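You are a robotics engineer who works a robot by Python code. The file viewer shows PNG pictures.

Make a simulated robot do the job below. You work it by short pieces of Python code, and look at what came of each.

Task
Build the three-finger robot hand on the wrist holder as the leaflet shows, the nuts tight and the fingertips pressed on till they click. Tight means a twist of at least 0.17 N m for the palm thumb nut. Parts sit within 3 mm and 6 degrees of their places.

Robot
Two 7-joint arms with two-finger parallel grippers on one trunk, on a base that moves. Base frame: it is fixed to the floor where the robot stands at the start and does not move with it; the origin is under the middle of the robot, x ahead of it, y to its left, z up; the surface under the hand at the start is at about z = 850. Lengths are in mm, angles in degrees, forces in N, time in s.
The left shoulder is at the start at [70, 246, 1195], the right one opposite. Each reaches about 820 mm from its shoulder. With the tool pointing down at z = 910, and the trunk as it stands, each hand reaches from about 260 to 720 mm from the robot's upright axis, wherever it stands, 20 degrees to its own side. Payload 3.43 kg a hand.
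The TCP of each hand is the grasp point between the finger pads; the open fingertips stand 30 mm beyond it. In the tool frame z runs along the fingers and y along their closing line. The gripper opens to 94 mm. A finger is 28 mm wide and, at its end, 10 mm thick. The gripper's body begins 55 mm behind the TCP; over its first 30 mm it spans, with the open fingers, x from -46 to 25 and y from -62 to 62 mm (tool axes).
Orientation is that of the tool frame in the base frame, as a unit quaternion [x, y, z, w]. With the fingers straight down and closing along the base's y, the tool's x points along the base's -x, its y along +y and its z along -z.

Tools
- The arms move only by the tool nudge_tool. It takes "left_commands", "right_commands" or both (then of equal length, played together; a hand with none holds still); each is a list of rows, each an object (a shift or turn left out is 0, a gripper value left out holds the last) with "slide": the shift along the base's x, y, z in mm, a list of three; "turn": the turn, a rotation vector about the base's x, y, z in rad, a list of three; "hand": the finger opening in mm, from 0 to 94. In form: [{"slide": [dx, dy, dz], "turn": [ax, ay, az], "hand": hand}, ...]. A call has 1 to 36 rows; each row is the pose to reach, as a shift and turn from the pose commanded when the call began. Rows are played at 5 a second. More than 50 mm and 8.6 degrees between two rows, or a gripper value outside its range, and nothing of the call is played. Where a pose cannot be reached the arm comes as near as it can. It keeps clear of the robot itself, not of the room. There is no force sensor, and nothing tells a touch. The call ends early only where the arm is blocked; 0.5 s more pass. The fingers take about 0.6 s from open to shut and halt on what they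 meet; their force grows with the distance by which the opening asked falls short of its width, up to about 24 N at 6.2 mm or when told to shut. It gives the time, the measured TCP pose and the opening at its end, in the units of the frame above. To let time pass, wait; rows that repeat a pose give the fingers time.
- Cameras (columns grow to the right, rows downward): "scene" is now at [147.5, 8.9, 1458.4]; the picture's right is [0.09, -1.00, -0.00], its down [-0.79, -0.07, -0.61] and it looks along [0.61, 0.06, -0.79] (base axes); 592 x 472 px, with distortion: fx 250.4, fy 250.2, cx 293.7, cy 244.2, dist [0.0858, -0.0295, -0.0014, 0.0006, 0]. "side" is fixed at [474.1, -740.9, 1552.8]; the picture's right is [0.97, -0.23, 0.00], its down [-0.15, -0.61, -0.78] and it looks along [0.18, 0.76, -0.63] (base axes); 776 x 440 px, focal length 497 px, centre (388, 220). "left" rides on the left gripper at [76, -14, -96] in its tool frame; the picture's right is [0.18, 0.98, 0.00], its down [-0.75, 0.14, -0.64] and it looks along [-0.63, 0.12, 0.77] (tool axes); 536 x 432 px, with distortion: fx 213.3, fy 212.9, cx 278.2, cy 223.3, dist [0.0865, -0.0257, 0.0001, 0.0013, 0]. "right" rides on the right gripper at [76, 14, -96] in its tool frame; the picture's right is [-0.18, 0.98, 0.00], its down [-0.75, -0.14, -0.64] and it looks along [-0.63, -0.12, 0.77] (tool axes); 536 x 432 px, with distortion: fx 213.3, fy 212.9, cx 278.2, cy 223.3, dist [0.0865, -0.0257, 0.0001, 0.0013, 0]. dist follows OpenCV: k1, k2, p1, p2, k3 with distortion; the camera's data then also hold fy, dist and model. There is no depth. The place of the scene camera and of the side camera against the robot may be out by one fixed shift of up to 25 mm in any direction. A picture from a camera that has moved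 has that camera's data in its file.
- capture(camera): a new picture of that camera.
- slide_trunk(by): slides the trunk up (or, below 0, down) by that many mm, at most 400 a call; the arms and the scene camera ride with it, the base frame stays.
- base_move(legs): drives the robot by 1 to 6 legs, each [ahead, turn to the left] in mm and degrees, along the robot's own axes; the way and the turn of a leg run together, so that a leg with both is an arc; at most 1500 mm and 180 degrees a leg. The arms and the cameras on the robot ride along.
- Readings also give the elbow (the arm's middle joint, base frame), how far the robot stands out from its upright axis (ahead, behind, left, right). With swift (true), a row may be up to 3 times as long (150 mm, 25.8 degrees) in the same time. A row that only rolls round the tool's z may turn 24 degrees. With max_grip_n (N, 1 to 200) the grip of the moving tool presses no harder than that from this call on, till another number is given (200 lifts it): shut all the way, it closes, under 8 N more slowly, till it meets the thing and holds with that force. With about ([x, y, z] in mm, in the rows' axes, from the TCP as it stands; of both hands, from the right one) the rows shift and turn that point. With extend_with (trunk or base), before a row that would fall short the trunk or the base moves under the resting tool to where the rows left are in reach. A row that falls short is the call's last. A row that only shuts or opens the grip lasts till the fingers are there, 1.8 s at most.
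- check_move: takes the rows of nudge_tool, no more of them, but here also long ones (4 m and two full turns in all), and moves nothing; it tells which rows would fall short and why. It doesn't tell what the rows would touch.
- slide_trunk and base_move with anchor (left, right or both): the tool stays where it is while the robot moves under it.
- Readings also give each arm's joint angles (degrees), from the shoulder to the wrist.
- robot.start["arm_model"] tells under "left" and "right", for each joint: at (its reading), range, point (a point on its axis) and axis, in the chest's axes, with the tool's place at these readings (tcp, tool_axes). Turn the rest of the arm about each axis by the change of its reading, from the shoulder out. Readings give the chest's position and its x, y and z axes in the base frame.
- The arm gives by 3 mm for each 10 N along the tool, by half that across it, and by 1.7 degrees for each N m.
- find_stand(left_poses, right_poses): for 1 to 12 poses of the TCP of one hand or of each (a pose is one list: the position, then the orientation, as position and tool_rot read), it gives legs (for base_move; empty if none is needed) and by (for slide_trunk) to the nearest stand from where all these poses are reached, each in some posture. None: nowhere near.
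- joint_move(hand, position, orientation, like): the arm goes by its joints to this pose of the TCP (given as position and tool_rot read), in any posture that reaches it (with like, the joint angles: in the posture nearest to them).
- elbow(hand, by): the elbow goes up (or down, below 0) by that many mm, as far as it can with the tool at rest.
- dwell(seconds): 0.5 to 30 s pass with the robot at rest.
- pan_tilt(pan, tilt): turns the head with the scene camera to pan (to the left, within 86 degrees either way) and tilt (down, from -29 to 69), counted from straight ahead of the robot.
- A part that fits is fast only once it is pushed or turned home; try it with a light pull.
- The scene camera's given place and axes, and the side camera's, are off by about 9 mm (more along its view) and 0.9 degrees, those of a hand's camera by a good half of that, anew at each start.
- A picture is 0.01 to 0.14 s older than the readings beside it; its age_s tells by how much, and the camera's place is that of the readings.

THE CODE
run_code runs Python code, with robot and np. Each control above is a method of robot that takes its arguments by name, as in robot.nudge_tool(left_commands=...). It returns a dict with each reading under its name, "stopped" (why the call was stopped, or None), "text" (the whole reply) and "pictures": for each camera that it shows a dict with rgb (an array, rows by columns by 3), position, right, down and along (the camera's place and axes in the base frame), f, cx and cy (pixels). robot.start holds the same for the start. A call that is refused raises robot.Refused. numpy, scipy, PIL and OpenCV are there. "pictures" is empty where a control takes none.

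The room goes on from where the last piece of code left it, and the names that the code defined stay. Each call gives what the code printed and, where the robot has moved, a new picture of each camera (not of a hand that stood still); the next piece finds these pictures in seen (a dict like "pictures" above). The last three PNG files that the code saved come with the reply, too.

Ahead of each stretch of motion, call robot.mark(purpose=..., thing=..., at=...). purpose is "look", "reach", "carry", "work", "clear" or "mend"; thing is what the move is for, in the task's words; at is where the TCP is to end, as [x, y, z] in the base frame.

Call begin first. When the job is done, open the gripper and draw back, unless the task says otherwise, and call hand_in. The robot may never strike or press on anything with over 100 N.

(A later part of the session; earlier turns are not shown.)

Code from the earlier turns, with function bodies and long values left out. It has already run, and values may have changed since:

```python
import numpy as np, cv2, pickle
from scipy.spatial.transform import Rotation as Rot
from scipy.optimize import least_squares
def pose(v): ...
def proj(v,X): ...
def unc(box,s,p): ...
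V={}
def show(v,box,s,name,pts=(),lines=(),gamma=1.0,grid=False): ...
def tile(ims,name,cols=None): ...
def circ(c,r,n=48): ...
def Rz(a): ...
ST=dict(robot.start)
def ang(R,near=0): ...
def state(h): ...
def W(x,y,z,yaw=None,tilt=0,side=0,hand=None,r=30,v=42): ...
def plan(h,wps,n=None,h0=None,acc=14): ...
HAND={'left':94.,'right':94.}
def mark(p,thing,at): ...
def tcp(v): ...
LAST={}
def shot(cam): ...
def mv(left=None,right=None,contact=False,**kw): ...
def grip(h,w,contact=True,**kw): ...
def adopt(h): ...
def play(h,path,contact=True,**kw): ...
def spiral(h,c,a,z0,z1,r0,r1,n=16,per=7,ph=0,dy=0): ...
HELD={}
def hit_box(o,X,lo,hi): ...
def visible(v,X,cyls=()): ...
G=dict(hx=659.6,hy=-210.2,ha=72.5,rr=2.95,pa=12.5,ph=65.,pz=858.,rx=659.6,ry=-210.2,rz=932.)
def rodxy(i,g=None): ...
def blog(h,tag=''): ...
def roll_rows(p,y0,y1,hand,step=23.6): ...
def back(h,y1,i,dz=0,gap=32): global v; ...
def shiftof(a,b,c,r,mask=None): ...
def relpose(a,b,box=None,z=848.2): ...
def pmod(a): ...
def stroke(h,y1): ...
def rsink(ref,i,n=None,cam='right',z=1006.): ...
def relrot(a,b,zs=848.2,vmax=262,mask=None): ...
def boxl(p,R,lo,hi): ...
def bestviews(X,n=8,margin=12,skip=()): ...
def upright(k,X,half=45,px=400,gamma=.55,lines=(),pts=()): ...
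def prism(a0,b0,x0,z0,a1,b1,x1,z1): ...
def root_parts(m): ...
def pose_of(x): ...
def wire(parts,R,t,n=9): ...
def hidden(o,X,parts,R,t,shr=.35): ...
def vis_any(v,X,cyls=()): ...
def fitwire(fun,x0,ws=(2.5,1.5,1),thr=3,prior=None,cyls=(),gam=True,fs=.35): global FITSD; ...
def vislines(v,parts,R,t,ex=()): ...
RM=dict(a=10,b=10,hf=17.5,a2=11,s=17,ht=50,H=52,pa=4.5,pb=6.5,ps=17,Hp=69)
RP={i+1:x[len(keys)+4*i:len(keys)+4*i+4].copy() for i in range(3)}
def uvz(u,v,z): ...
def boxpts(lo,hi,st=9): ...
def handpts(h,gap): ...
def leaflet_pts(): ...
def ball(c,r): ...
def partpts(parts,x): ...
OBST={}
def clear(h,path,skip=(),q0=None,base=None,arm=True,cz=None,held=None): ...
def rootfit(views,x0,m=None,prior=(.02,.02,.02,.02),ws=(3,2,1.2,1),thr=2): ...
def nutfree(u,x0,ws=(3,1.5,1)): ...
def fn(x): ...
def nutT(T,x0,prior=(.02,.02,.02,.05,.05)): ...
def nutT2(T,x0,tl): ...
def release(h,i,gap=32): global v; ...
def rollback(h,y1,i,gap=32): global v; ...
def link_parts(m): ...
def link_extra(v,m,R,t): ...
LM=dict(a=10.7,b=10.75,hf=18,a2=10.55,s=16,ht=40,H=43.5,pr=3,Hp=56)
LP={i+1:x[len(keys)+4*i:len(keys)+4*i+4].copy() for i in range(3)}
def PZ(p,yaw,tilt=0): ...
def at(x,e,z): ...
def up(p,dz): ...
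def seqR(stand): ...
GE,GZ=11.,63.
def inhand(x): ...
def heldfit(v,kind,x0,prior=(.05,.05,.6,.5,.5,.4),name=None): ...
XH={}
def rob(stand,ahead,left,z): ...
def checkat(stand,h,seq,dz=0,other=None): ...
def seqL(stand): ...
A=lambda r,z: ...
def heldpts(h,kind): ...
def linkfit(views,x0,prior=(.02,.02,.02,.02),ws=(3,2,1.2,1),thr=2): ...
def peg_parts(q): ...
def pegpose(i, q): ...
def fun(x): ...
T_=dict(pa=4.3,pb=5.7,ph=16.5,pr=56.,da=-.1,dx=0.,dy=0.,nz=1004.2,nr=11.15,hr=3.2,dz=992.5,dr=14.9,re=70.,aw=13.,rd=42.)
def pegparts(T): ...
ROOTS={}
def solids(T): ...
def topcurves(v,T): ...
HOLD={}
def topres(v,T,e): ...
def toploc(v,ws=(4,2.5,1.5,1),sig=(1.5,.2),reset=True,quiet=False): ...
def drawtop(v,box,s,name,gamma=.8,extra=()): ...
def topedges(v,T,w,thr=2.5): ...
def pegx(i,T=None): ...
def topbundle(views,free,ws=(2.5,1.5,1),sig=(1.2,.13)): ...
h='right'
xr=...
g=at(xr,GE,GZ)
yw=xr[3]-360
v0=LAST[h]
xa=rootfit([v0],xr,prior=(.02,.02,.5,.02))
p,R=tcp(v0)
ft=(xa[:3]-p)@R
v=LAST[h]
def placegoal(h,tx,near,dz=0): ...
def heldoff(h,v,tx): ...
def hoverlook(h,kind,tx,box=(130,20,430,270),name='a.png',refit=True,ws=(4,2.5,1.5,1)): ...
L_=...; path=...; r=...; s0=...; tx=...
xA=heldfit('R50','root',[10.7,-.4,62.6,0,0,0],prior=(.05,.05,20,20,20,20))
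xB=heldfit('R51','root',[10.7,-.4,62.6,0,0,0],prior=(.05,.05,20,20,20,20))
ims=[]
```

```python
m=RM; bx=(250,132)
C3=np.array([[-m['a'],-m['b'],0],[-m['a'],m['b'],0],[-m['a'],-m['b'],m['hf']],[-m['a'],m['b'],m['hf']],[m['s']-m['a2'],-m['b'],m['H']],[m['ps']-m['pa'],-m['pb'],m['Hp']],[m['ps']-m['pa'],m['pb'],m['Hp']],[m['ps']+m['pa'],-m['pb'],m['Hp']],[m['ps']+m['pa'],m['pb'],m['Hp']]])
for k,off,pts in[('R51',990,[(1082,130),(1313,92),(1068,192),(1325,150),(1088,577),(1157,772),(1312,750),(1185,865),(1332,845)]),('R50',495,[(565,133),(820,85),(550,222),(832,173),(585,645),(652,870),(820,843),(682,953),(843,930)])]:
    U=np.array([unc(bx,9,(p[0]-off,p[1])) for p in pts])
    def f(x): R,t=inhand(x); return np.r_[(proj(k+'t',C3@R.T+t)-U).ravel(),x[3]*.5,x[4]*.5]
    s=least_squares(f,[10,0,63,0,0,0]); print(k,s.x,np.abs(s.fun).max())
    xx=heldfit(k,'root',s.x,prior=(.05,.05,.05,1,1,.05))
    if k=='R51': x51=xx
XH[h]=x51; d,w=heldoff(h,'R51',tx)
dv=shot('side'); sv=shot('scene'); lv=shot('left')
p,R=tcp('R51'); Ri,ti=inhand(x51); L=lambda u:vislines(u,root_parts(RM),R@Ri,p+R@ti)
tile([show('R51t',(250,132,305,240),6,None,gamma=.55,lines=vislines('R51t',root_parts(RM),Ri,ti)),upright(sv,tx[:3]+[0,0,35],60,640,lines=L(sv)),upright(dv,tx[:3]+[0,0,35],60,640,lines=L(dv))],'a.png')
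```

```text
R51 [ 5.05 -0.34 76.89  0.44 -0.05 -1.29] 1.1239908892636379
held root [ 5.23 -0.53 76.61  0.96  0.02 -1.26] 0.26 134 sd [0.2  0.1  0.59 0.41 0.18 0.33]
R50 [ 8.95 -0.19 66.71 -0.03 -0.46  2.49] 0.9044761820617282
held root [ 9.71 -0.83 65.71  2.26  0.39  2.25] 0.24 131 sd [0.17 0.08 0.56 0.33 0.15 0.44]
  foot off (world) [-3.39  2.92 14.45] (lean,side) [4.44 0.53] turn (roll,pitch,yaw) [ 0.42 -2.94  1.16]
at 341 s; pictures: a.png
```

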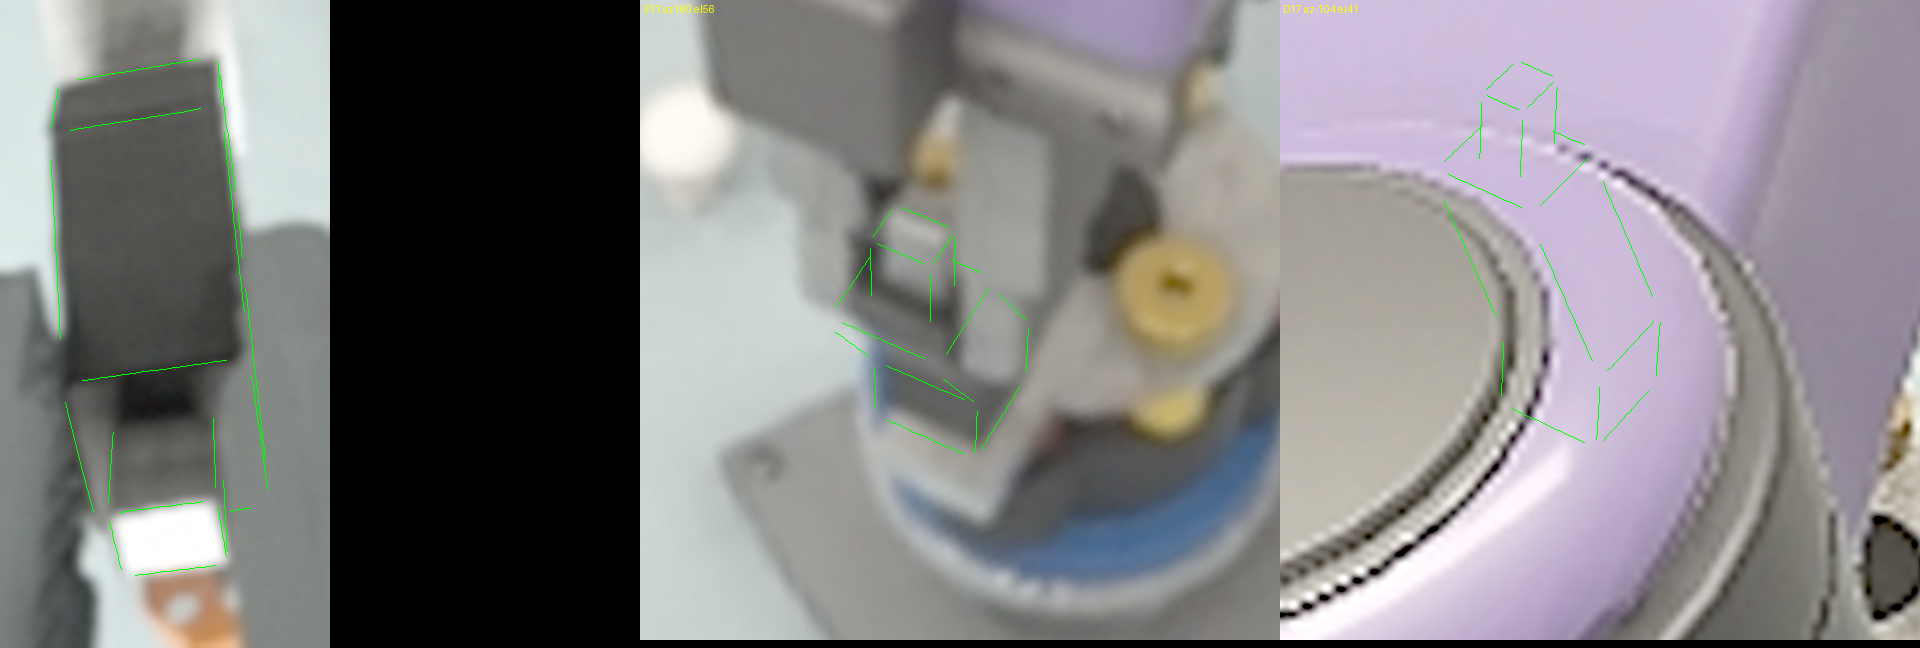

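```python
print('left root'); heldfit(lv,'root',XH['left'])
def hand_occ(o,X,p,R,gap):
    ot=(o-p)@R; Xt=(X-p)@R; g=gap/2; bad=np.zeros(len(X),bool)
    for s in(1,-1):
        for (y0,y1,z0,z1) in[(g+.7,g+12,10,31.5),(g+.7,g+18,-60,16)]: bad|=hit_box(ot,Xt,[-15.5,min(s*y0,s*y1),z0],[15.5,max(s*y0,s*y1),z1])
    bad|=hit_box(ot,Xt,[-28,-56,-100],[28,56,-53])|hit_box(ot,Xt,[-48,-24,-100],[0,24,-54])|hit_box(ot,Xt,[-60,-60,-260],[60,60,-100])|hit_box(ot,Xt,[30,-36,-130],[106,36,-78])
    return bad
OCC={}
_visible=visible
def visible(v,X,cyls=()):
    ok=_visible(v,X,cyls)
    for p,R,gap in OCC.get(v,[]): ok&=~hand_occ(pose(V[v])[1],X,p,R,gap)
    return ok
_topedges2=topedges
def topedges(v,T,w,thr=2.5):
    e,N,ok=_topedges2(v,T,w,thr)
    if v in OCC: ok&=visible(v,np.vstack(topcurves(v,T)))
    return e,N,ok
p,R=tcp('R51'); OCC[sv]=[(p,R,21.)]; toploc(sv,ws=(2,1.5,1),sig=(2,.15))
def jointfit(h,v,others,kind,x0,prior,ws=(2,1.3,1),m=None):
    p,R=tcp(v); M=RM if kind=='root' else LM
    def fn(x):
        Ri,ti=inhand(x[:6]); mm=dict(M,b=M['b']+x[6]); pf=root_parts if kind=='root' else link_parts; ex=lambda u,m_,R_,t_:[] if kind=='root' else link_extra(u,m_,R_,t_)
        return [(v+'t',pf(mm),Ri,ti,ex(v+'t',mm,Ri,ti))]+[(u,pf(mm),R@Ri,p+R@ti,ex(u,mm,R@Ri,p+R@ti)) for u in others]
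    x,res,n=fitwire(fn,np.r_[x0,0],ws=ws,thr=2,prior=np.r_[prior,.3]); print('joint',x,res,n,'sd',FITSD); return x[:6]
print('R50 free width'); jointfit(h,'R50',[],'root',[10.4,-.3,62.6,0,0,0],(.05,.05,.05,2,1,.05))
print('R50 true depth'); jointfit(h,'R50',[],'root',[10.4,-.3,62.6,0,0,0],(.05,.05,10,2,1,.05))
print('R51 free width'); jointfit(h,'R51',[],'root',[5.9,-.3,74,0,0,-3],(.05,.05,.05,2,1,.05))
xj=jointfit(h,'R51',[sv],'root',[5.9,-.3,74,0,0,-3],(.05,.05,.05,2,1,.05))
XH[h]=xj; d,w=heldoff(h,'R51',tx); Ri,ti=inhand(xj)
c=proj(sv,tx[:3]+[0,0,25])[0]
tile([upright(sv,tx[:3]+[0,0,35],50,700,lines=vislines(sv,root_parts(RM),R@Ri,p+R@ti)),upright(sv,tx[:3]+[0,0,35],50,700),drawtop(sv,(c[0]-25,c[1]-35,c[0]+55,c[1]+45),8.7,None)],'a.png')
```

```text
left root
held root [11.65  0.07 62.46 -0.61 -0.44 -0.6 ] 0.15 161 sd [0.12 0.06 0.29 0.26 0.12 0.23]
S11 adj [0.01 0.14 0.07] [0.5  0.33 2.97] n 137 res 0.27
R50 free width
joint [ 9.48 -0.96 66.54  2.28  0.41  2.78  0.13] 0.23 134 sd [0.21 0.1  0.69 0.32 0.15 0.52 0.08]
R50 true depth
joint [10.46 -0.59 62.6   2.53  0.51  0.52 -0.18] 0.25 129 sd [0.11 0.1  0.04 0.32 0.16 0.17 0.08]
R51 free width
joint [ 4.9  -0.68 77.62  1.    0.09 -0.74  0.14] 0.23 131 sd [0.3  0.13 0.88 0.4  0.18 0.47 0.09]
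joint [ 6.11 -0.36 73.86  0.89  0.55 -2.77 -0.14] 0.23 197 sd [0.12 0.09 0.17 0.37 0.17 0.17 0.06]
  foot off (world) [-2.82  2.13 17.17] (lean,side) [3.47 0.65] turn (roll,pitch,yaw) [-0.07 -4.46  1.22]
at 341 s; pictures: none, as the robot has not moved
```

```python
xj=jointfit(h,'R51',[sv],'root',[6.1,-.3,73.9,0,0,-2.8],(.05,.05,.05,6,4,.05))
XH[h]=xj; d,w=heldoff(h,'R51',tx); Ri,ti=inhand(xj); p,R=tcp('R51')
ims=[upright(sv,tx[:3]+[0,0,35],50,640,lines=vislines(sv,root_parts(RM),R@Ri,p+R@ti)),upright(sv,tx[:3]+[0,0,35],50,640),show('R51t',(250,132,305,240),6,None,gamma=.55,lines=vislines('R51t',root_parts(RM),Ri,ti))]
tile(ims,'b.png'); print(placegoal(h,tx,-227,T_['ph']+2.5),state(h))
```

```text
joint [ 6.16 -0.14 73.78  0.01  0.08 -2.75 -0.18] 0.29 196 sd [0.13 0.1  0.18 0.06 0.13 0.19 0.07]
  foot off (world) [-2.94  1.93 17.26] (lean,side) [3.41 0.87] turn (roll,pitch,yaw) [ 0.36 -4.43  2.1 ]
[ 615.03 -161.86 1082.8  -227.58   -2.75    0.08] [ 615.03 -163.52 1081.53 -225.47    1.59    0.28]
at 341 s; pictures: b.png
```

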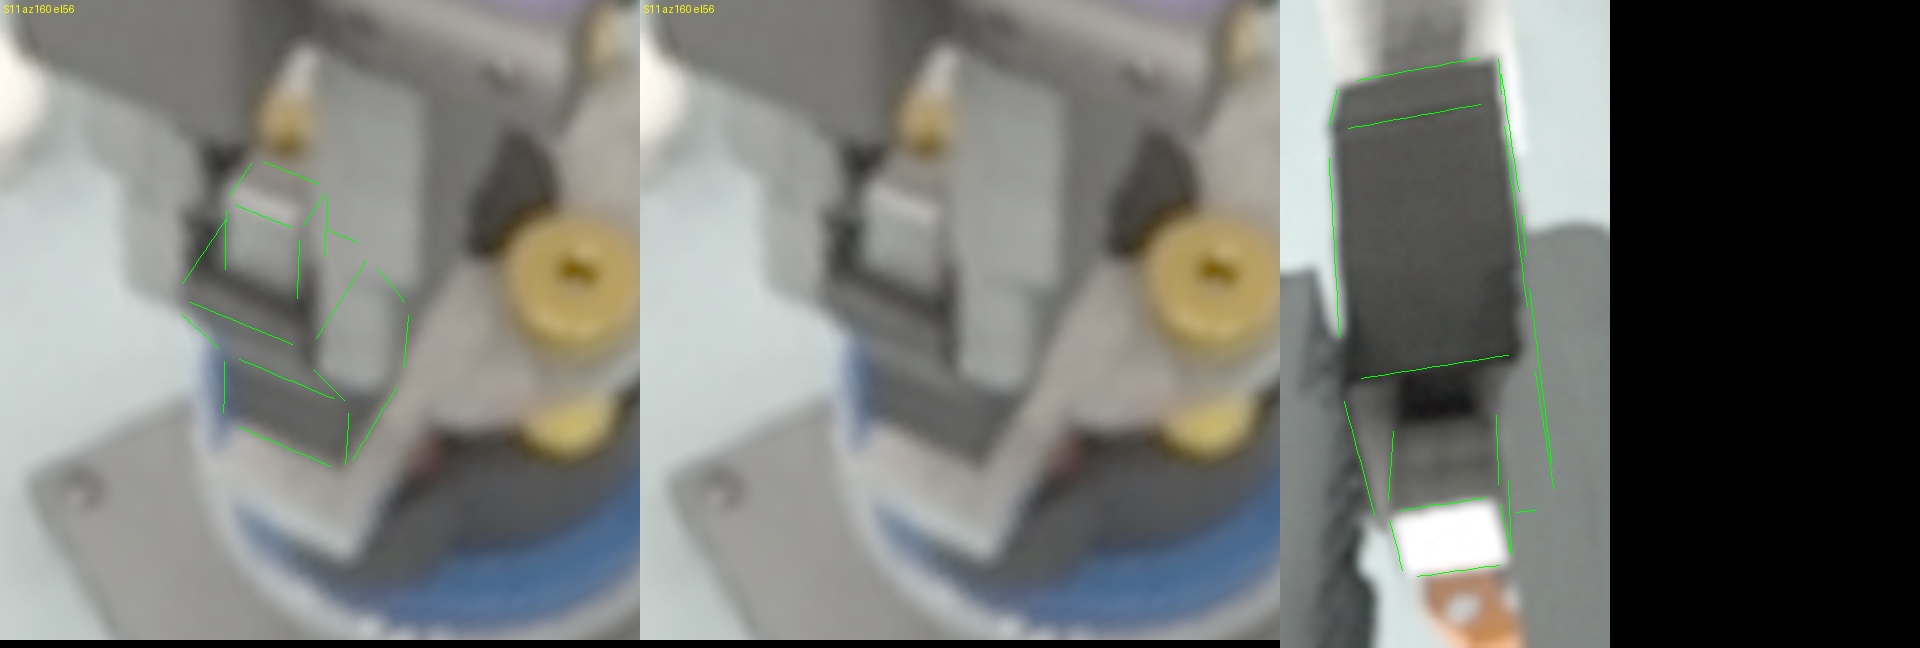

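```python
adopt(h); s0=state(h); q=placegoal(h,tx,-227,T_['ph']+2.5)
mark('mend','black finger root',q[:3]-[0,0,T_['ph']+2.5])
mv(right=[W(s0[0],s0[1]+.3,s0[2]+2.2,s0[3],s0[4]-.5,s0[5],r=1,v=4),W(*q,v=4)],contact=True)
def look2(h,kind,tx,cams=('scene',),prior=(.05,.05,.05,6,4,.05),name='b.png',first=None):
    v=LAST[h]; HOLD[v]=((root_parts(RM) if kind=='root' else link_parts(LM)),*inhand(XH[h])); HELD[v]=[]; toploc(v); blog(h); p,R=tcp(v); us=[]
    for c in cams:
        u=shot(c); OCC[u]=[(p,R,V[v]['gap'])]; Ri,ti=inhand(XH[h]); toploc(u,ws=(2,1.5,1),sig=(2,.15),quiet=True); us.append(u)
    x0=XH[h].copy(); x0[3:5]=0
    XH[h]=jointfit(h,v,us,kind,x0,prior); d,w=heldoff(h,v,tx); Ri,ti=inhand(XH[h]); parts=root_parts(RM) if kind=='root' else link_parts(LM); ga=.55 if kind=='root' else .9
    if name: tile([upright(u,tx[:3]+[0,0,35],50,640,gamma=ga,lines=vislines(u,parts,R@Ri,p+R@ti)) for u in us]+[show(v+'t',(225,125,330,245),5.3,None,gamma=ga,lines=vislines(v+'t',parts,Ri,ti))],name)
    return d,w
d,w=look2(h,'root',tx)
```

```text
adopted [ 616.08 -163.98 1081.68 -225.47    1.69    0.36]
R52  [ 615.03 -161.86 1082.8  -227.58   -2.75    0.08] dev [-1.35  1.01 -0.66] [-0.06  0.32 -0.  ] gap 21.1 q [109  38  83 117  69 109  92] cz 1198.0 t 342.4
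R52 adj [ 0.01  0.26 -0.1 ] [ 1.84 -0.72  0.09] n 240 res 0.26 tcp [ 615.16 -161.47 1082.42] [-227.66   -2.39    0.54]
bias [ 0.93 -0.06  0.67] mean [-0.12  0.85  1.02]
joint [ 6.37 -0.2  73.53  0.02  0.43 -3.   -0.12] 0.25 165 sd [0.13 0.09 0.21 0.07 0.12 0.2  0.06]
  foot off (world) [-0.44  0.21 18.73] (lean,side) [0.45 0.18] turn (roll,pitch,yaw) [ 0.12 -0.61 -0.11]
at 342 s; pictures: scene, right, side, b.png
```

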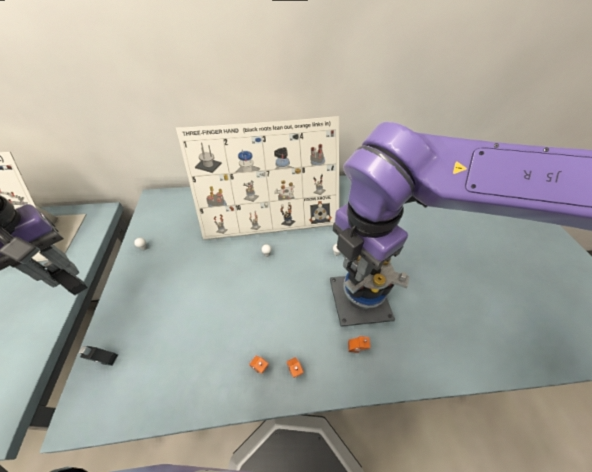

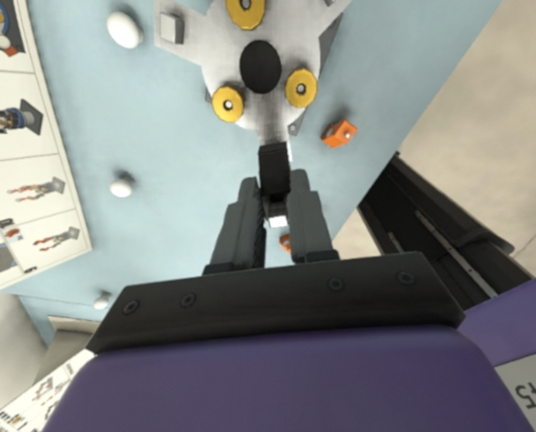

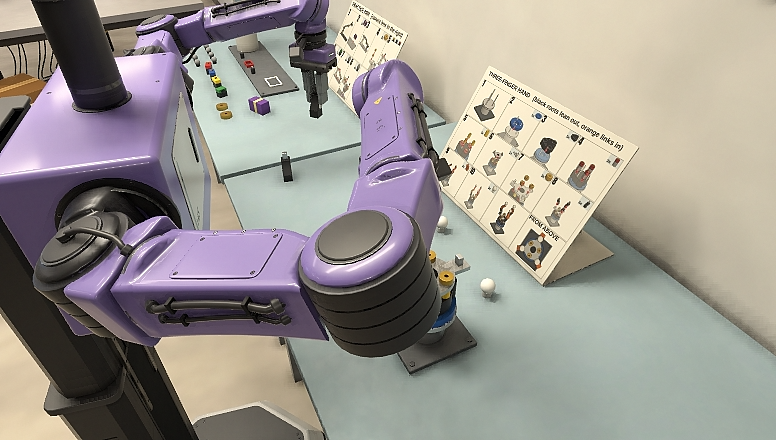

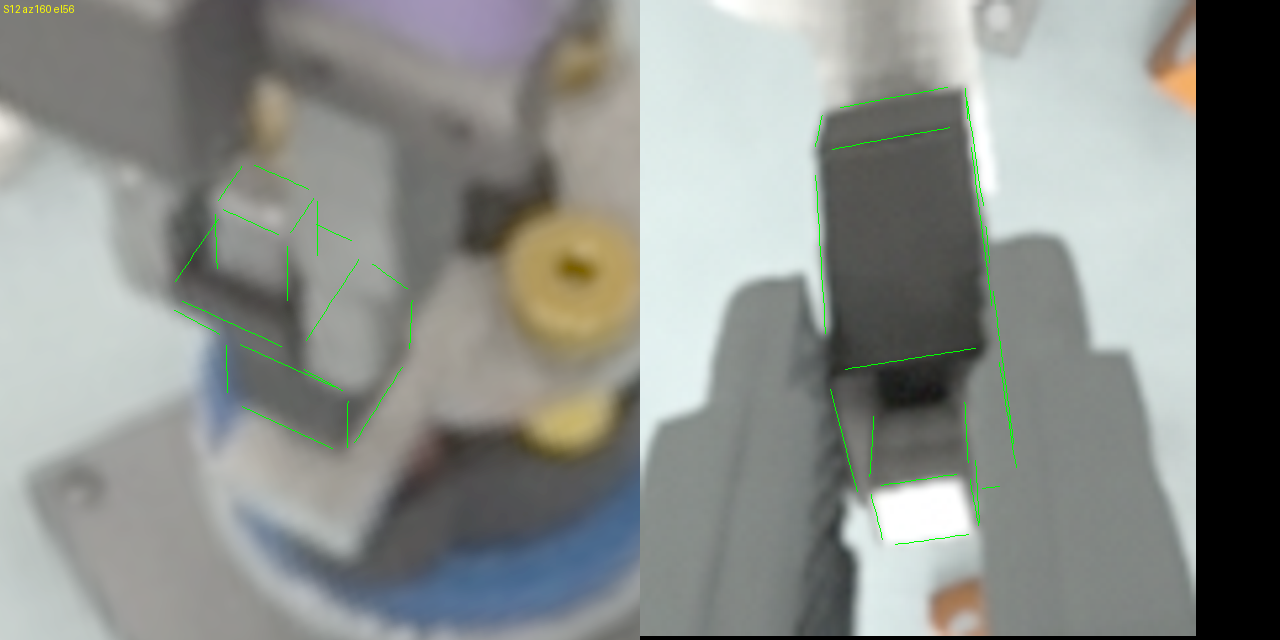

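```python
def seat1(h,d,hpeg,depth=4.2,k=.8,r0=.7,r1=.45,n=7,da=(0,0,0)):
    s0=state(h); c=s0[:2]-k*d[:2]; zc=s0[2]-(d[2]-hpeg); a=list(s0[3:]+da); g=HAND[h]; rows=[]
    m=int(np.ceil((s0[2]-zc-1)/3.5))
    for j in range(1,m+1): rows.append([*(s0[:2]+(c-s0[:2])*min(1,1.6*j/m)),s0[2]+(zc+1-s0[2])*j/m,*a,g])
    play(h,np.vstack(rows+[spiral(h,c,a,zc+.3,zc-1.4,r0,r1,n=n,per=6),[[*c,zc-depth*.68,*a,g],[*c,zc-depth,*a,g]]]))
mark('carry','black finger root',state(h)[:3]-[0,0,d[2]])
seat1(h,d,T_['ph']); d,w=look2(h,'root',tx)
```

```text
R53  [ 615.38 -162.02 1076.27 -227.58   -2.75    0.08] dev [-0.7   0.41 -0.8 ] [-0.05  0.16 -0.06] gap 21.1 q [108  38  83 117  68 108  92] cz 1198.0 t 344.6
R53 adj [0.08 0.12 0.03] [ 0.9  -0.67  1.2 ] n 250 res 0.26 tcp [ 615.34 -162.16 1076.84] [-227.6    -2.53    0.26]
bias [ 0.76 -0.58  1.61] mean [0.   0.64 1.1 ]
joint [ 6.25 -0.21 73.8   0.02  0.38 -2.93 -0.1 ] 0.25 173 sd [0.12 0.08 0.19 0.07 0.12 0.19 0.06]
  foot off (world) [ 0.06 -0.28 12.89] (lean,side) [-0.25  0.14] turn (roll,pitch,yaw) [-0.11 -0.4  -0.03]
at 345 s; pictures: scene, right, side, b.png
```

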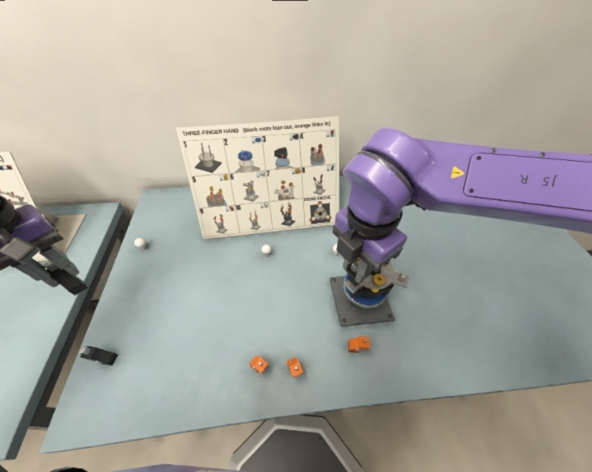

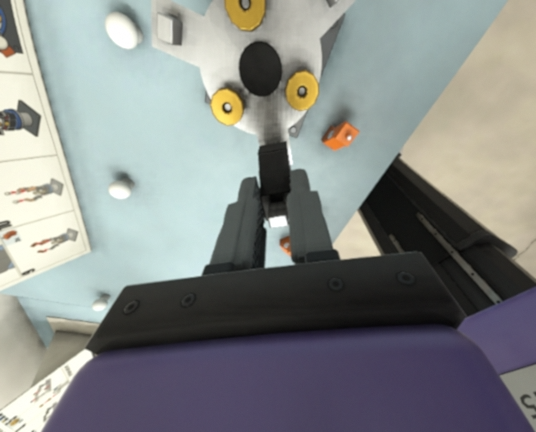

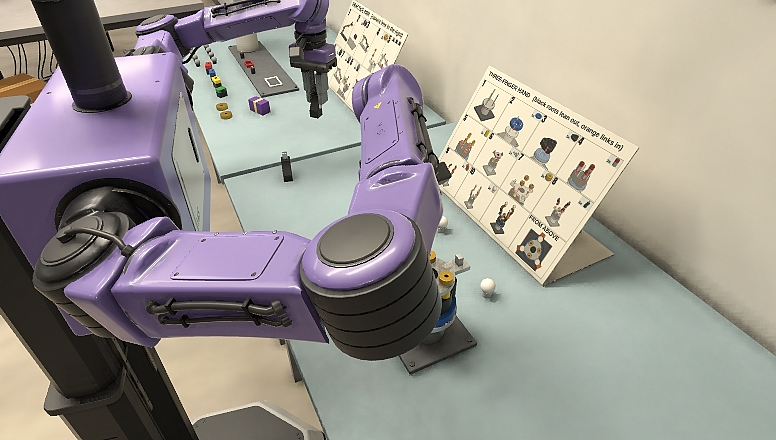

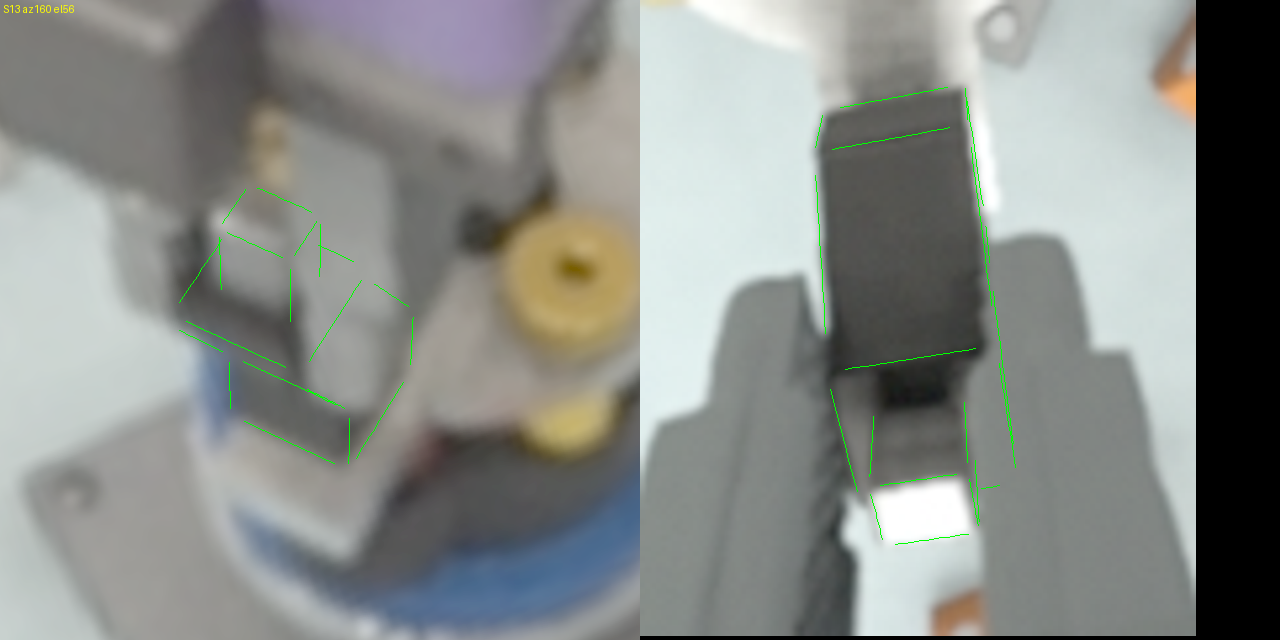

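```python
s0=state(h); e=s0[:3]+[0,0.1,-d[2]-2.2]
mark('work','black finger root',e)
mv(right=[W(*e,*s0[3:],v=3.5)],contact=True); d,w=look2(h,'root',tx)
```

```text
R54  [ 615.38 -161.92 1061.19 -227.58   -2.75    0.08] dev [-1.13  0.46  2.32] [-0.26 -0.03 -0.03] gap 21.1 q [107  38  82 118  67 107  94] cz 1198.5 t 345.8
R54 adj [ 0.04  0.01 -0.12] [ 0.52 -0.48  0.12] n 228 res 0.25 tcp [ 614.88 -161.79 1063.68] [-227.72   -2.93    0.21]
bias [ 0.3  -0.31  3.54] mean [0.04 0.52 1.4 ]
joint [ 5.97 -0.35 74.49  0.02  0.41 -2.37 -0.02] 0.28 187 sd [0.13 0.09 0.24 0.07 0.11 0.21 0.07]
  foot off (world) [-0.08  0.02 -0.9 ] (lean,side) [0.07 0.04] turn (roll,pitch,yaw) [-0.2   0.56 -0.15]
at 346 s; pictures: scene, right, side, b.png
```

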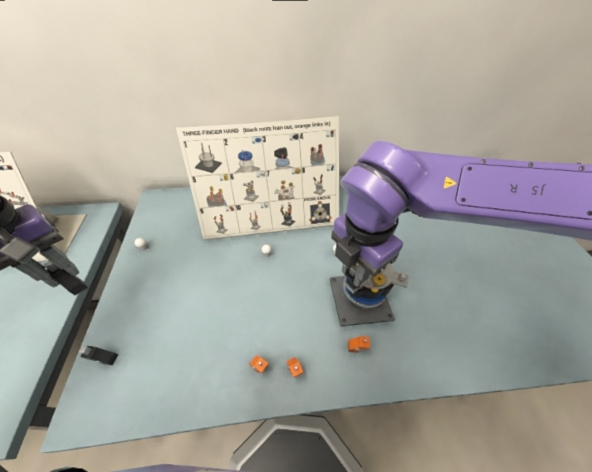

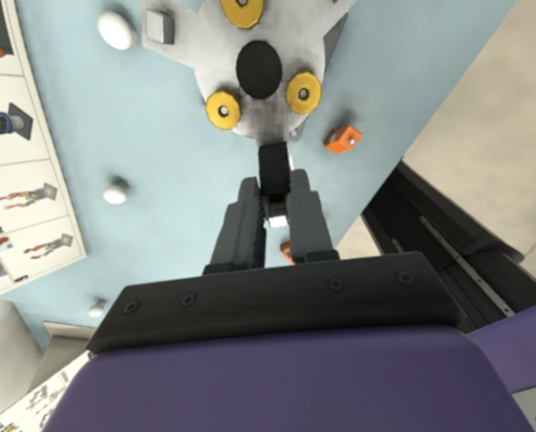

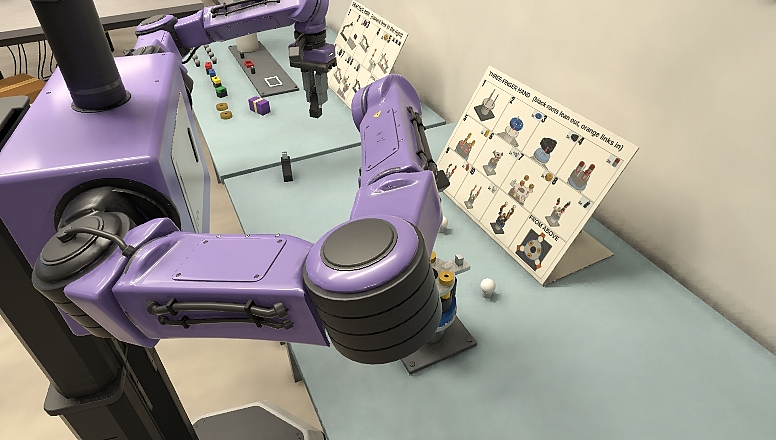

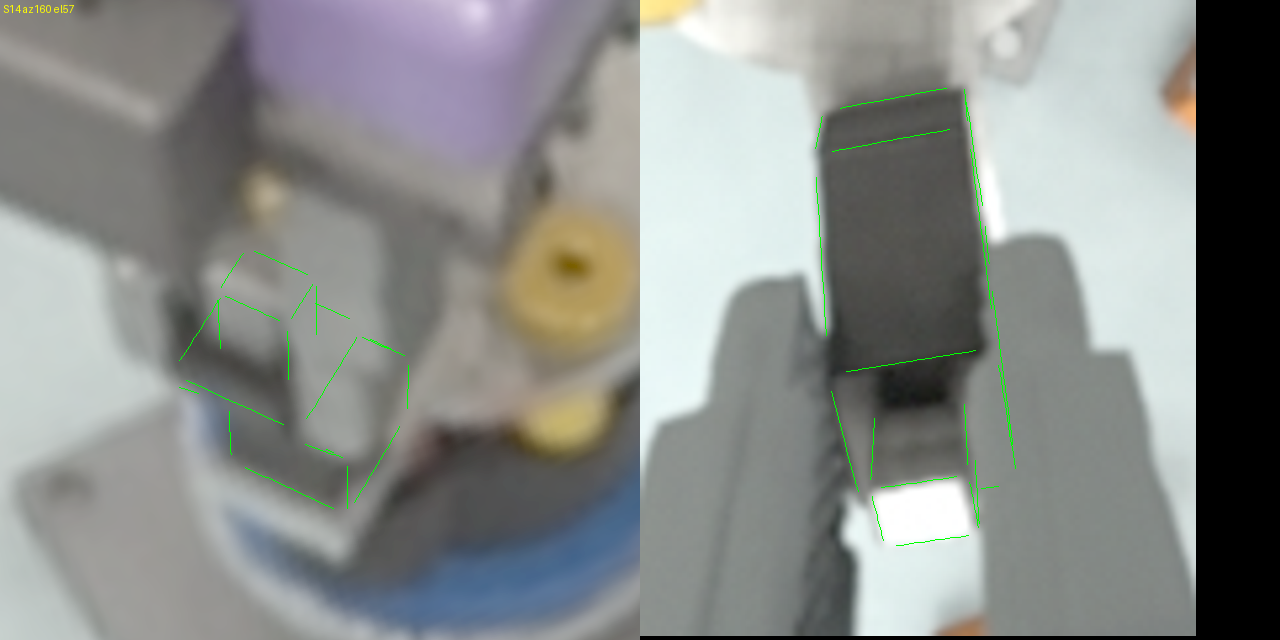

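```python
s0=state(h); zs=s0[2]+2.5; a=list(s0[3:])
play(h,[[s0[0],s0[1],z,*a,0] for z in(zs-4,zs-4.5,zs-2,zs+.5,zs+2)]); d,w=look2(h,'root',tx)
```

```text
R55  [ 615.38 -161.92 1065.69 -227.58   -2.75    0.08] dev [-0.88  0.47 -2.17] [-0.12  0.14 -0.  ] gap 21.1 q [107  38  82 118  67 107  94] cz 1198.1 t 347.0
R55 adj [ 0.02 -0.1  -0.01] [ 0.16 -0.44  0.22] n 228 res 0.25 tcp [ 614.85 -161.85 1063.69] [-227.59   -2.8     0.18]
bias [ 0.27 -0.38 -0.96] mean [0.07 0.42 1.14]
joint [ 5.95 -0.37 74.65  0.01  0.42 -2.66  0.02] 0.32 174 sd [0.13 0.1  0.26 0.06 0.13 0.22 0.08]
  foot off (world) [-0.17  0.15 -1.08] (lean,side) [0.22 0.03] turn (roll,pitch,yaw) [-0.24  0.14 -0.01]
at 347 s; pictures: scene, side, b.png
```

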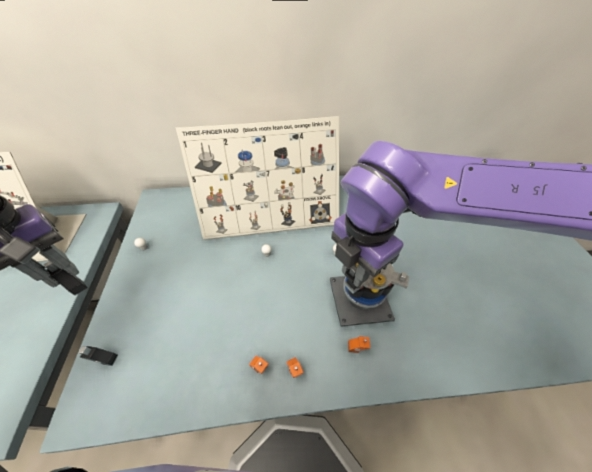

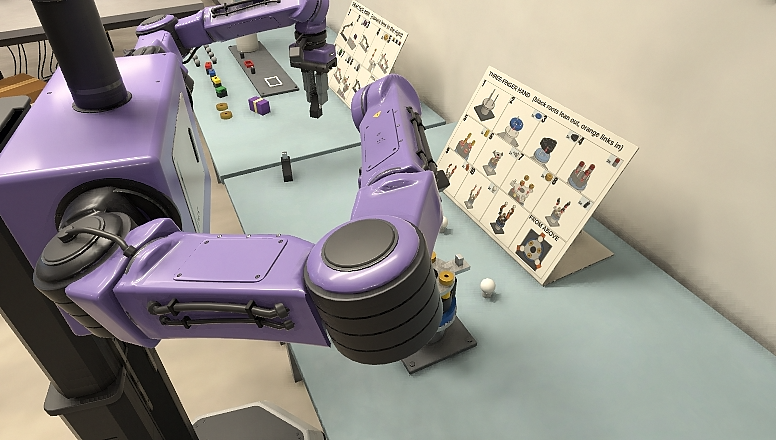

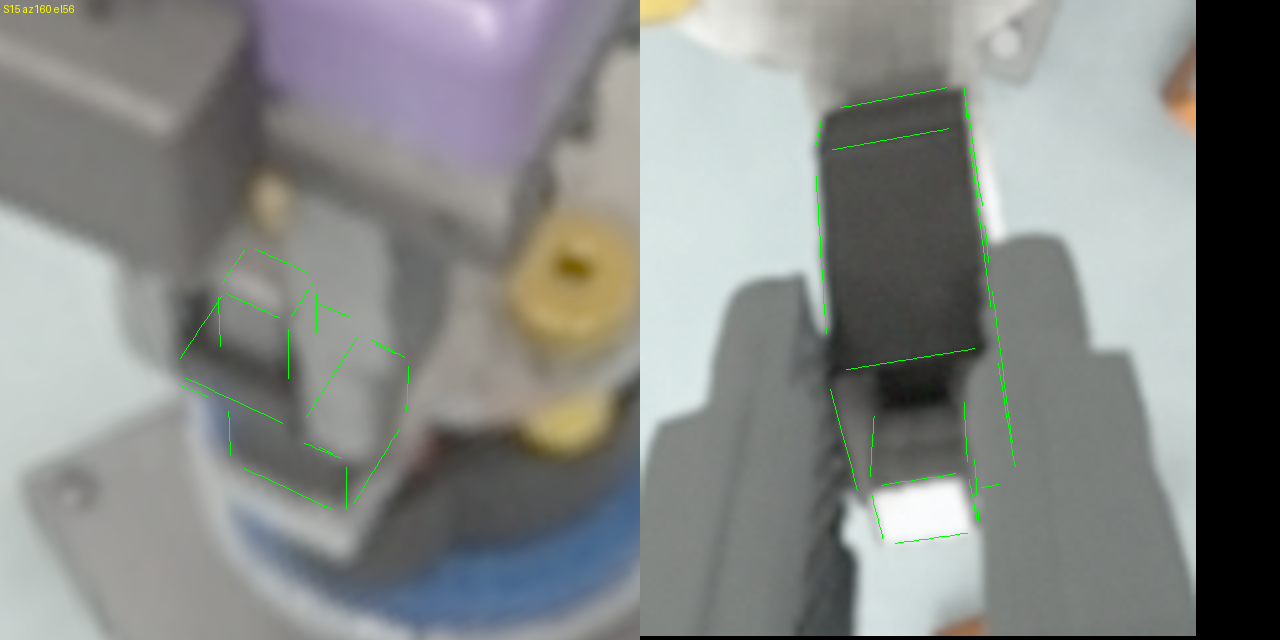

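```python
c0=np.array([659.3,-210.6,0]); S_=[circ(c0+[0,0,z],r,48) for z,r in[(990.5,42),(982,42),(990.5,20),(962,50),(930,50),(905,48),(880,33)]]
for i in range(3):
    S_+=[boxpts([40,-13,982],[70,13,990.5],5)@Rz(12.4+120*i).T+c0,boxpts([52,-6,990],[60.5,6,1007],4)@Rz(12.4+120*i).T+c0,circ(np.r_[rodxy(i)[:2],1004.5],11.5,16)]
S_.append(boxpts([-66,-66,848],[66,66,858],8)@Rz(12.5).T+c0); OBST['stack']=np.vstack(S_)
ROOTS[1]=pegx(1); OBST['R1']=partpts(root_parts(RM),ROOTS[1])
LE,LZ=12.,62.; LP[3][2]=848.4
h='right'; mark('clear','black finger root',state(h)[:3]+[0,0,50]); grip(h,40); v=LAST[h]; HELD[v]=[]; toploc(v); s0=state(h)
g=at(LP[3],LE,LZ); yw=LP[3][3]
L_=[W(s0[0]-2,s0[1],1112,-218,-1,r=22,v=30),W(g[0]-12,g[1]+12,1095,-150,r=45,hand=42),W(g[0],g[1],g[2]+85,-95,r=35),W(g[0],g[1],g[2]+35,yw,v=20)]
path=plan(h,L_); print(len(path),g); clear(h,np.vstack([path[1:],[[*g,yw,0,0,42]]]))
r=mv(right=L_,check=True)
drawtop(v,(130,20,430,270),4,'a.png');
```

```text
R56  [ 615.38 -161.92 1065.69 -227.58   -2.75    0.08] dev [-1.18  0.35 -1.54] [-0.07  0.26  0.03] gap 40.3 q [107  38  82 117  67 107  94] cz 1198.3 t 347.5
R56 adj [-0.01  0.1  -0.11] [ 1.07 -0.08  0.61] n 346 res 0.3 tcp [ 615.21 -161.61 1064.8 ] [-227.64   -2.57    0.4 ]
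22 [ 539.6  -200.41  910.4 ]
{'table': (32.2, 21), 'stack': (12.5, 21), 'o3': (10.6, 21), 'R1': (13.0, 0), 'arm-R1': (25.4, 21)}
q end [100.  45.  62. 132.  57.  82. -25.   0.] max ik err 0.0
22 rows; every row is in reach
at 348 s; pictures: scene, right, side, a.png
```

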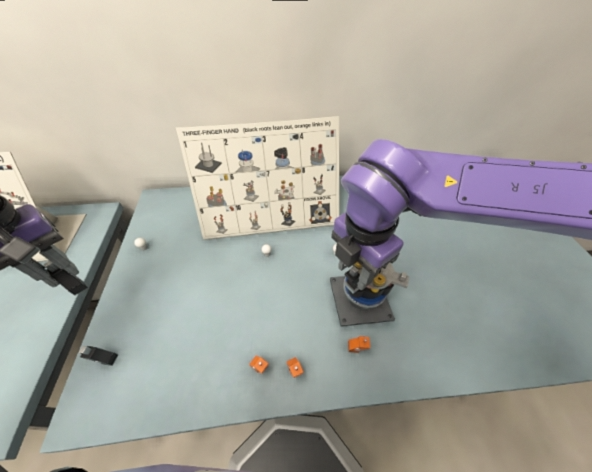

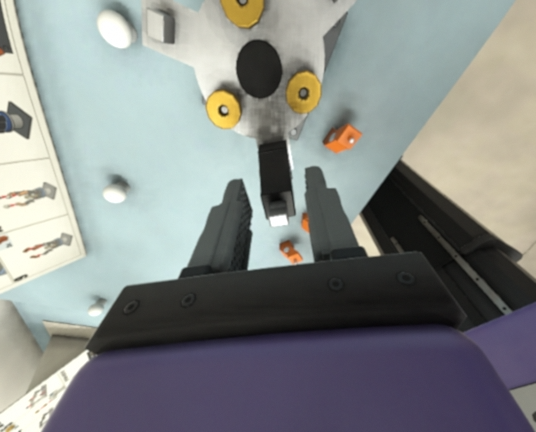

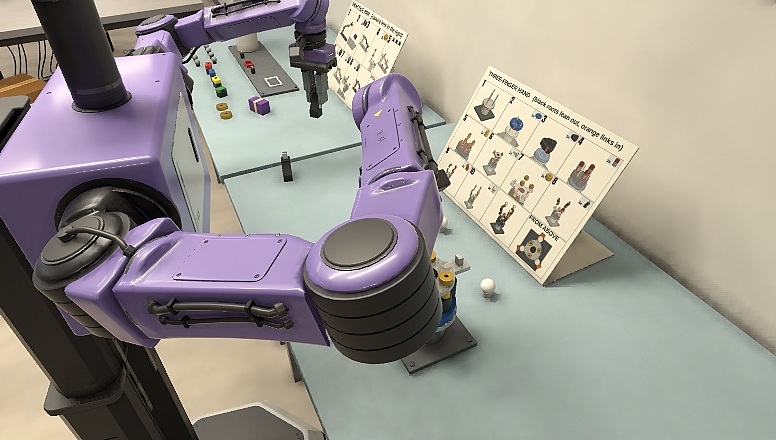

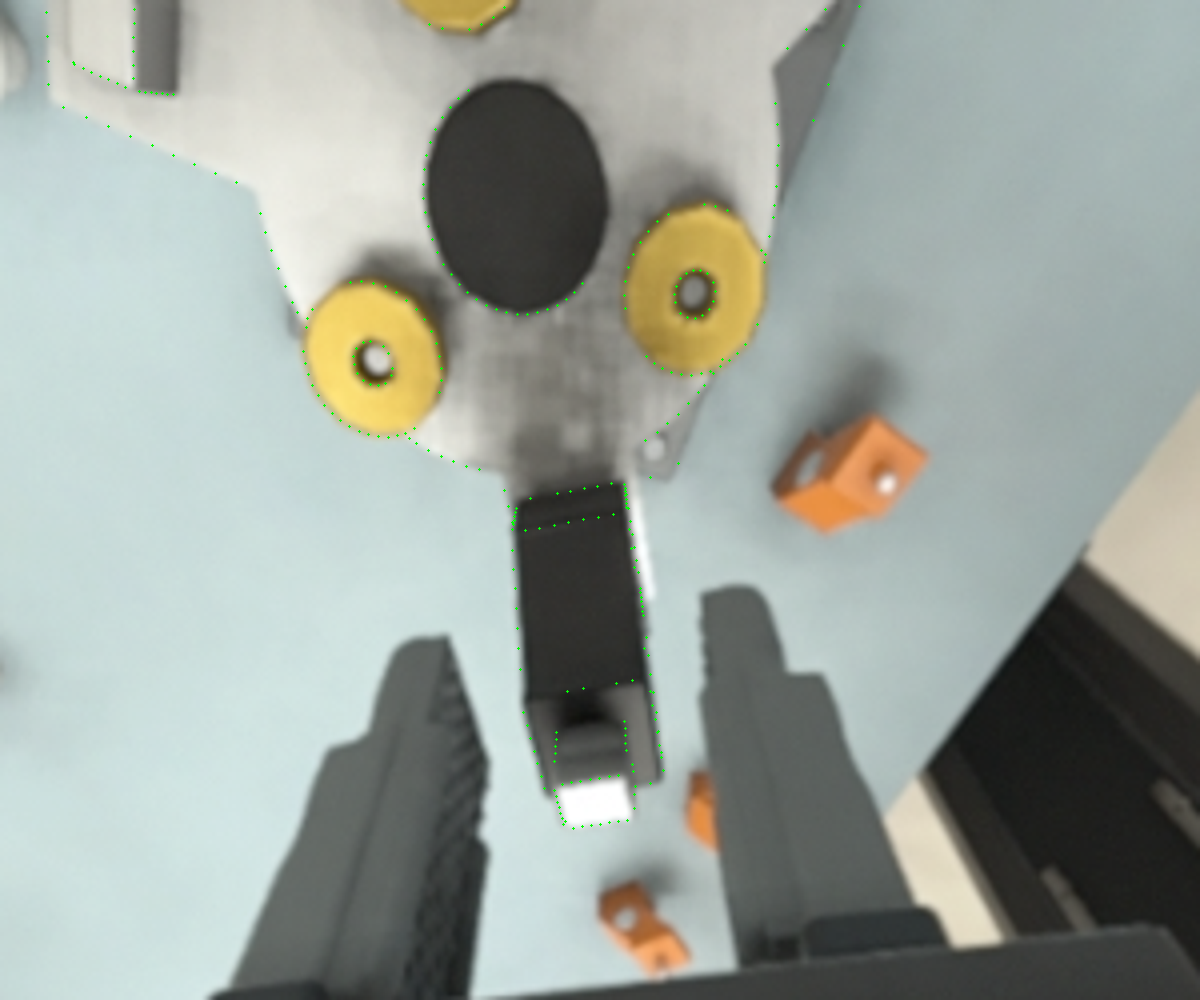

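```python
mark('reach','orange link',g); mv(right=L_); v=LAST[h]
xl=linkfit([v],LP[3],prior=(.02,.02,3,.02))
tile([upright(v,at(xl,8,30),45,600,gamma=.9,lines=vislines(v,link_parts(LM),*pose_of(xl),link_extra(v,LM,*pose_of(xl))))],'a.png')
toploc(v); xl2=linkfit([v],LP[3],prior=(.02,.02,.02,.02))
```

```text
R57  [ 539.14 -199.29  944.01  -89.11    0.09    0.14] dev [-0.52  1.28 -1.59] [-0.1  -0.16 -0.04] gap 41.1 q [105  46  63 135  61  85 -27] cz 1195.6 t 352.4
link [ 538.75 -188.17  848.38  -88.83] 0.28 125 sd [0.07 0.11 0.12 0.28]
R57 adj [ 0.01  0.21 -0.04] [ 0.84 -0.06 -0.3 ] n 15 res 0.08 tcp [ 539.57 -199.31  943.74] [-89.15   0.08  -0.07]
link [ 538.8  -188.44  847.42  -88.48] 0.28 124 sd [0.1  0.22 0.5  0.29]
at 352 s; pictures: scene, right, side, a.png
```

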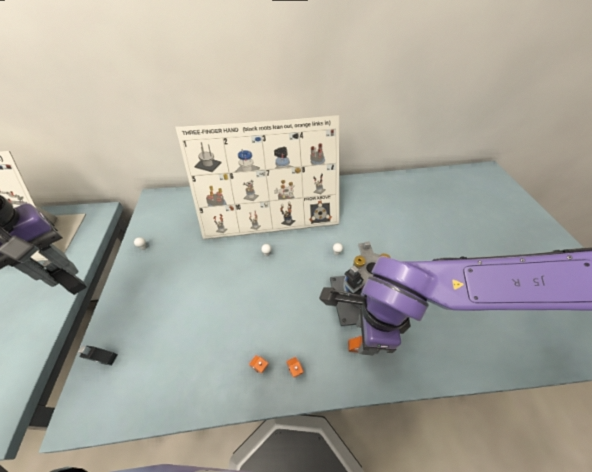

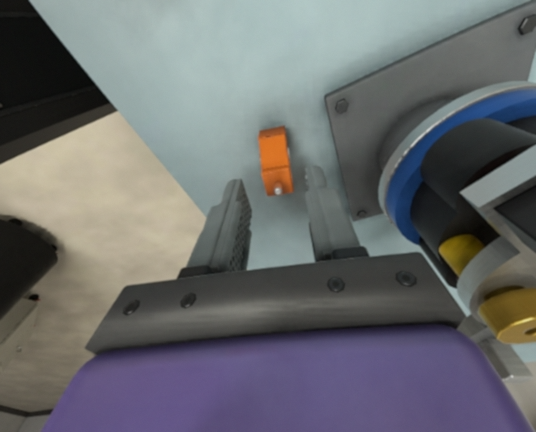

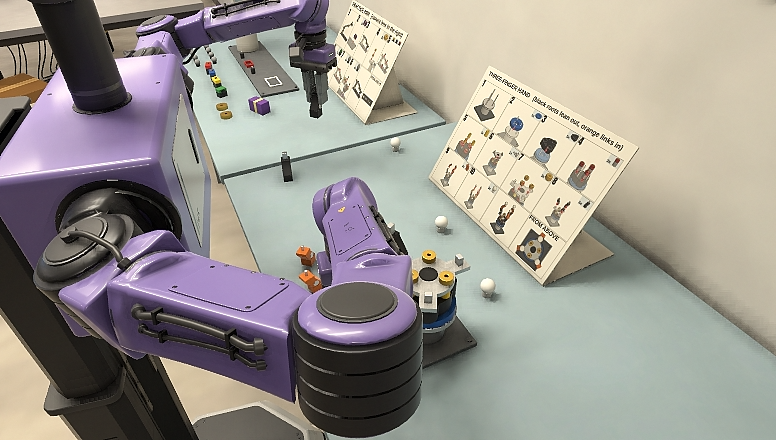

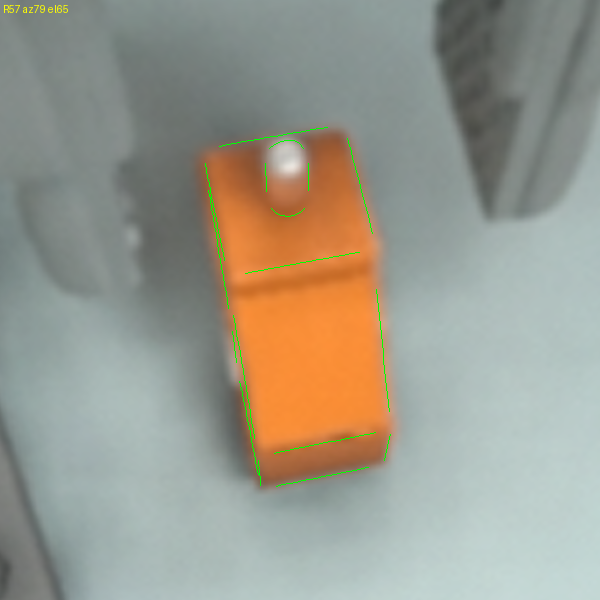

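```python
def grasp(h,kind,x,ge,gz,near):
    g=at(x,ge,gz); yw=x[3]+360*round((near-x[3])/360); s0=state(h)
    mv(**{h:[W(g[0],g[1],g[2]+13,yw,r=8,v=14),W(*g,yw,v=7)]}); v0=LAST[h]
    xa=(rootfit if kind=='root' else linkfit)([v0],x,prior=(.02,.02,1.2,.02)); p,R=tcp(v0); ft=(xa[:3]-p)@R; print('foot in tool',ft,'yaw diff',pmod(xa[3]-ang(R)[0]))
    grip(h,0); v=LAST[h]; a=ang(R)
    XH[h]=heldfit(v,kind,[ft[0],0,ft[2],0,0,a[1]],prior=(.05,.05,6,6,4,4),name='a.png'); GV[h]=(v,XH[h].copy())
GV={}
xl[2]=848.4; grasp(h,'link',xl,LE,LZ,-89)
```

```text
R58  [ 538.58 -200.02  910.03  -89.07    0.06    0.08] dev [-0.6   0.22 -0.54] [-0.09 -0.12 -0.37] gap 41.1 q [101  45  60 134  57  82 -24] cz 1195.6 t 353.6
link [ 539.06 -188.25  848.4   -89.89] 0.34 120 sd [0.08 0.15 0.24 0.36]
foot in tool [11.82  0.58 61.62] yaw diff -0.8138727241215236
R59  [ 538.58 -200.02  910.03  -89.07    0.06    0.08] dev [-0.26  0.21 -0.26] [-0.08  0.01 -0.13] gap 22.5 q [101  45  60 134  57  82 -24] cz 1195.6 t 354.2
held link [11.59 -0.31 61.62 -0.01  0.06  0.04] 0.34 109 sd [0.09 0.09 0.06 0.06 0.13 0.09]
at 354 s; pictures: scene, right, side, a.png
```

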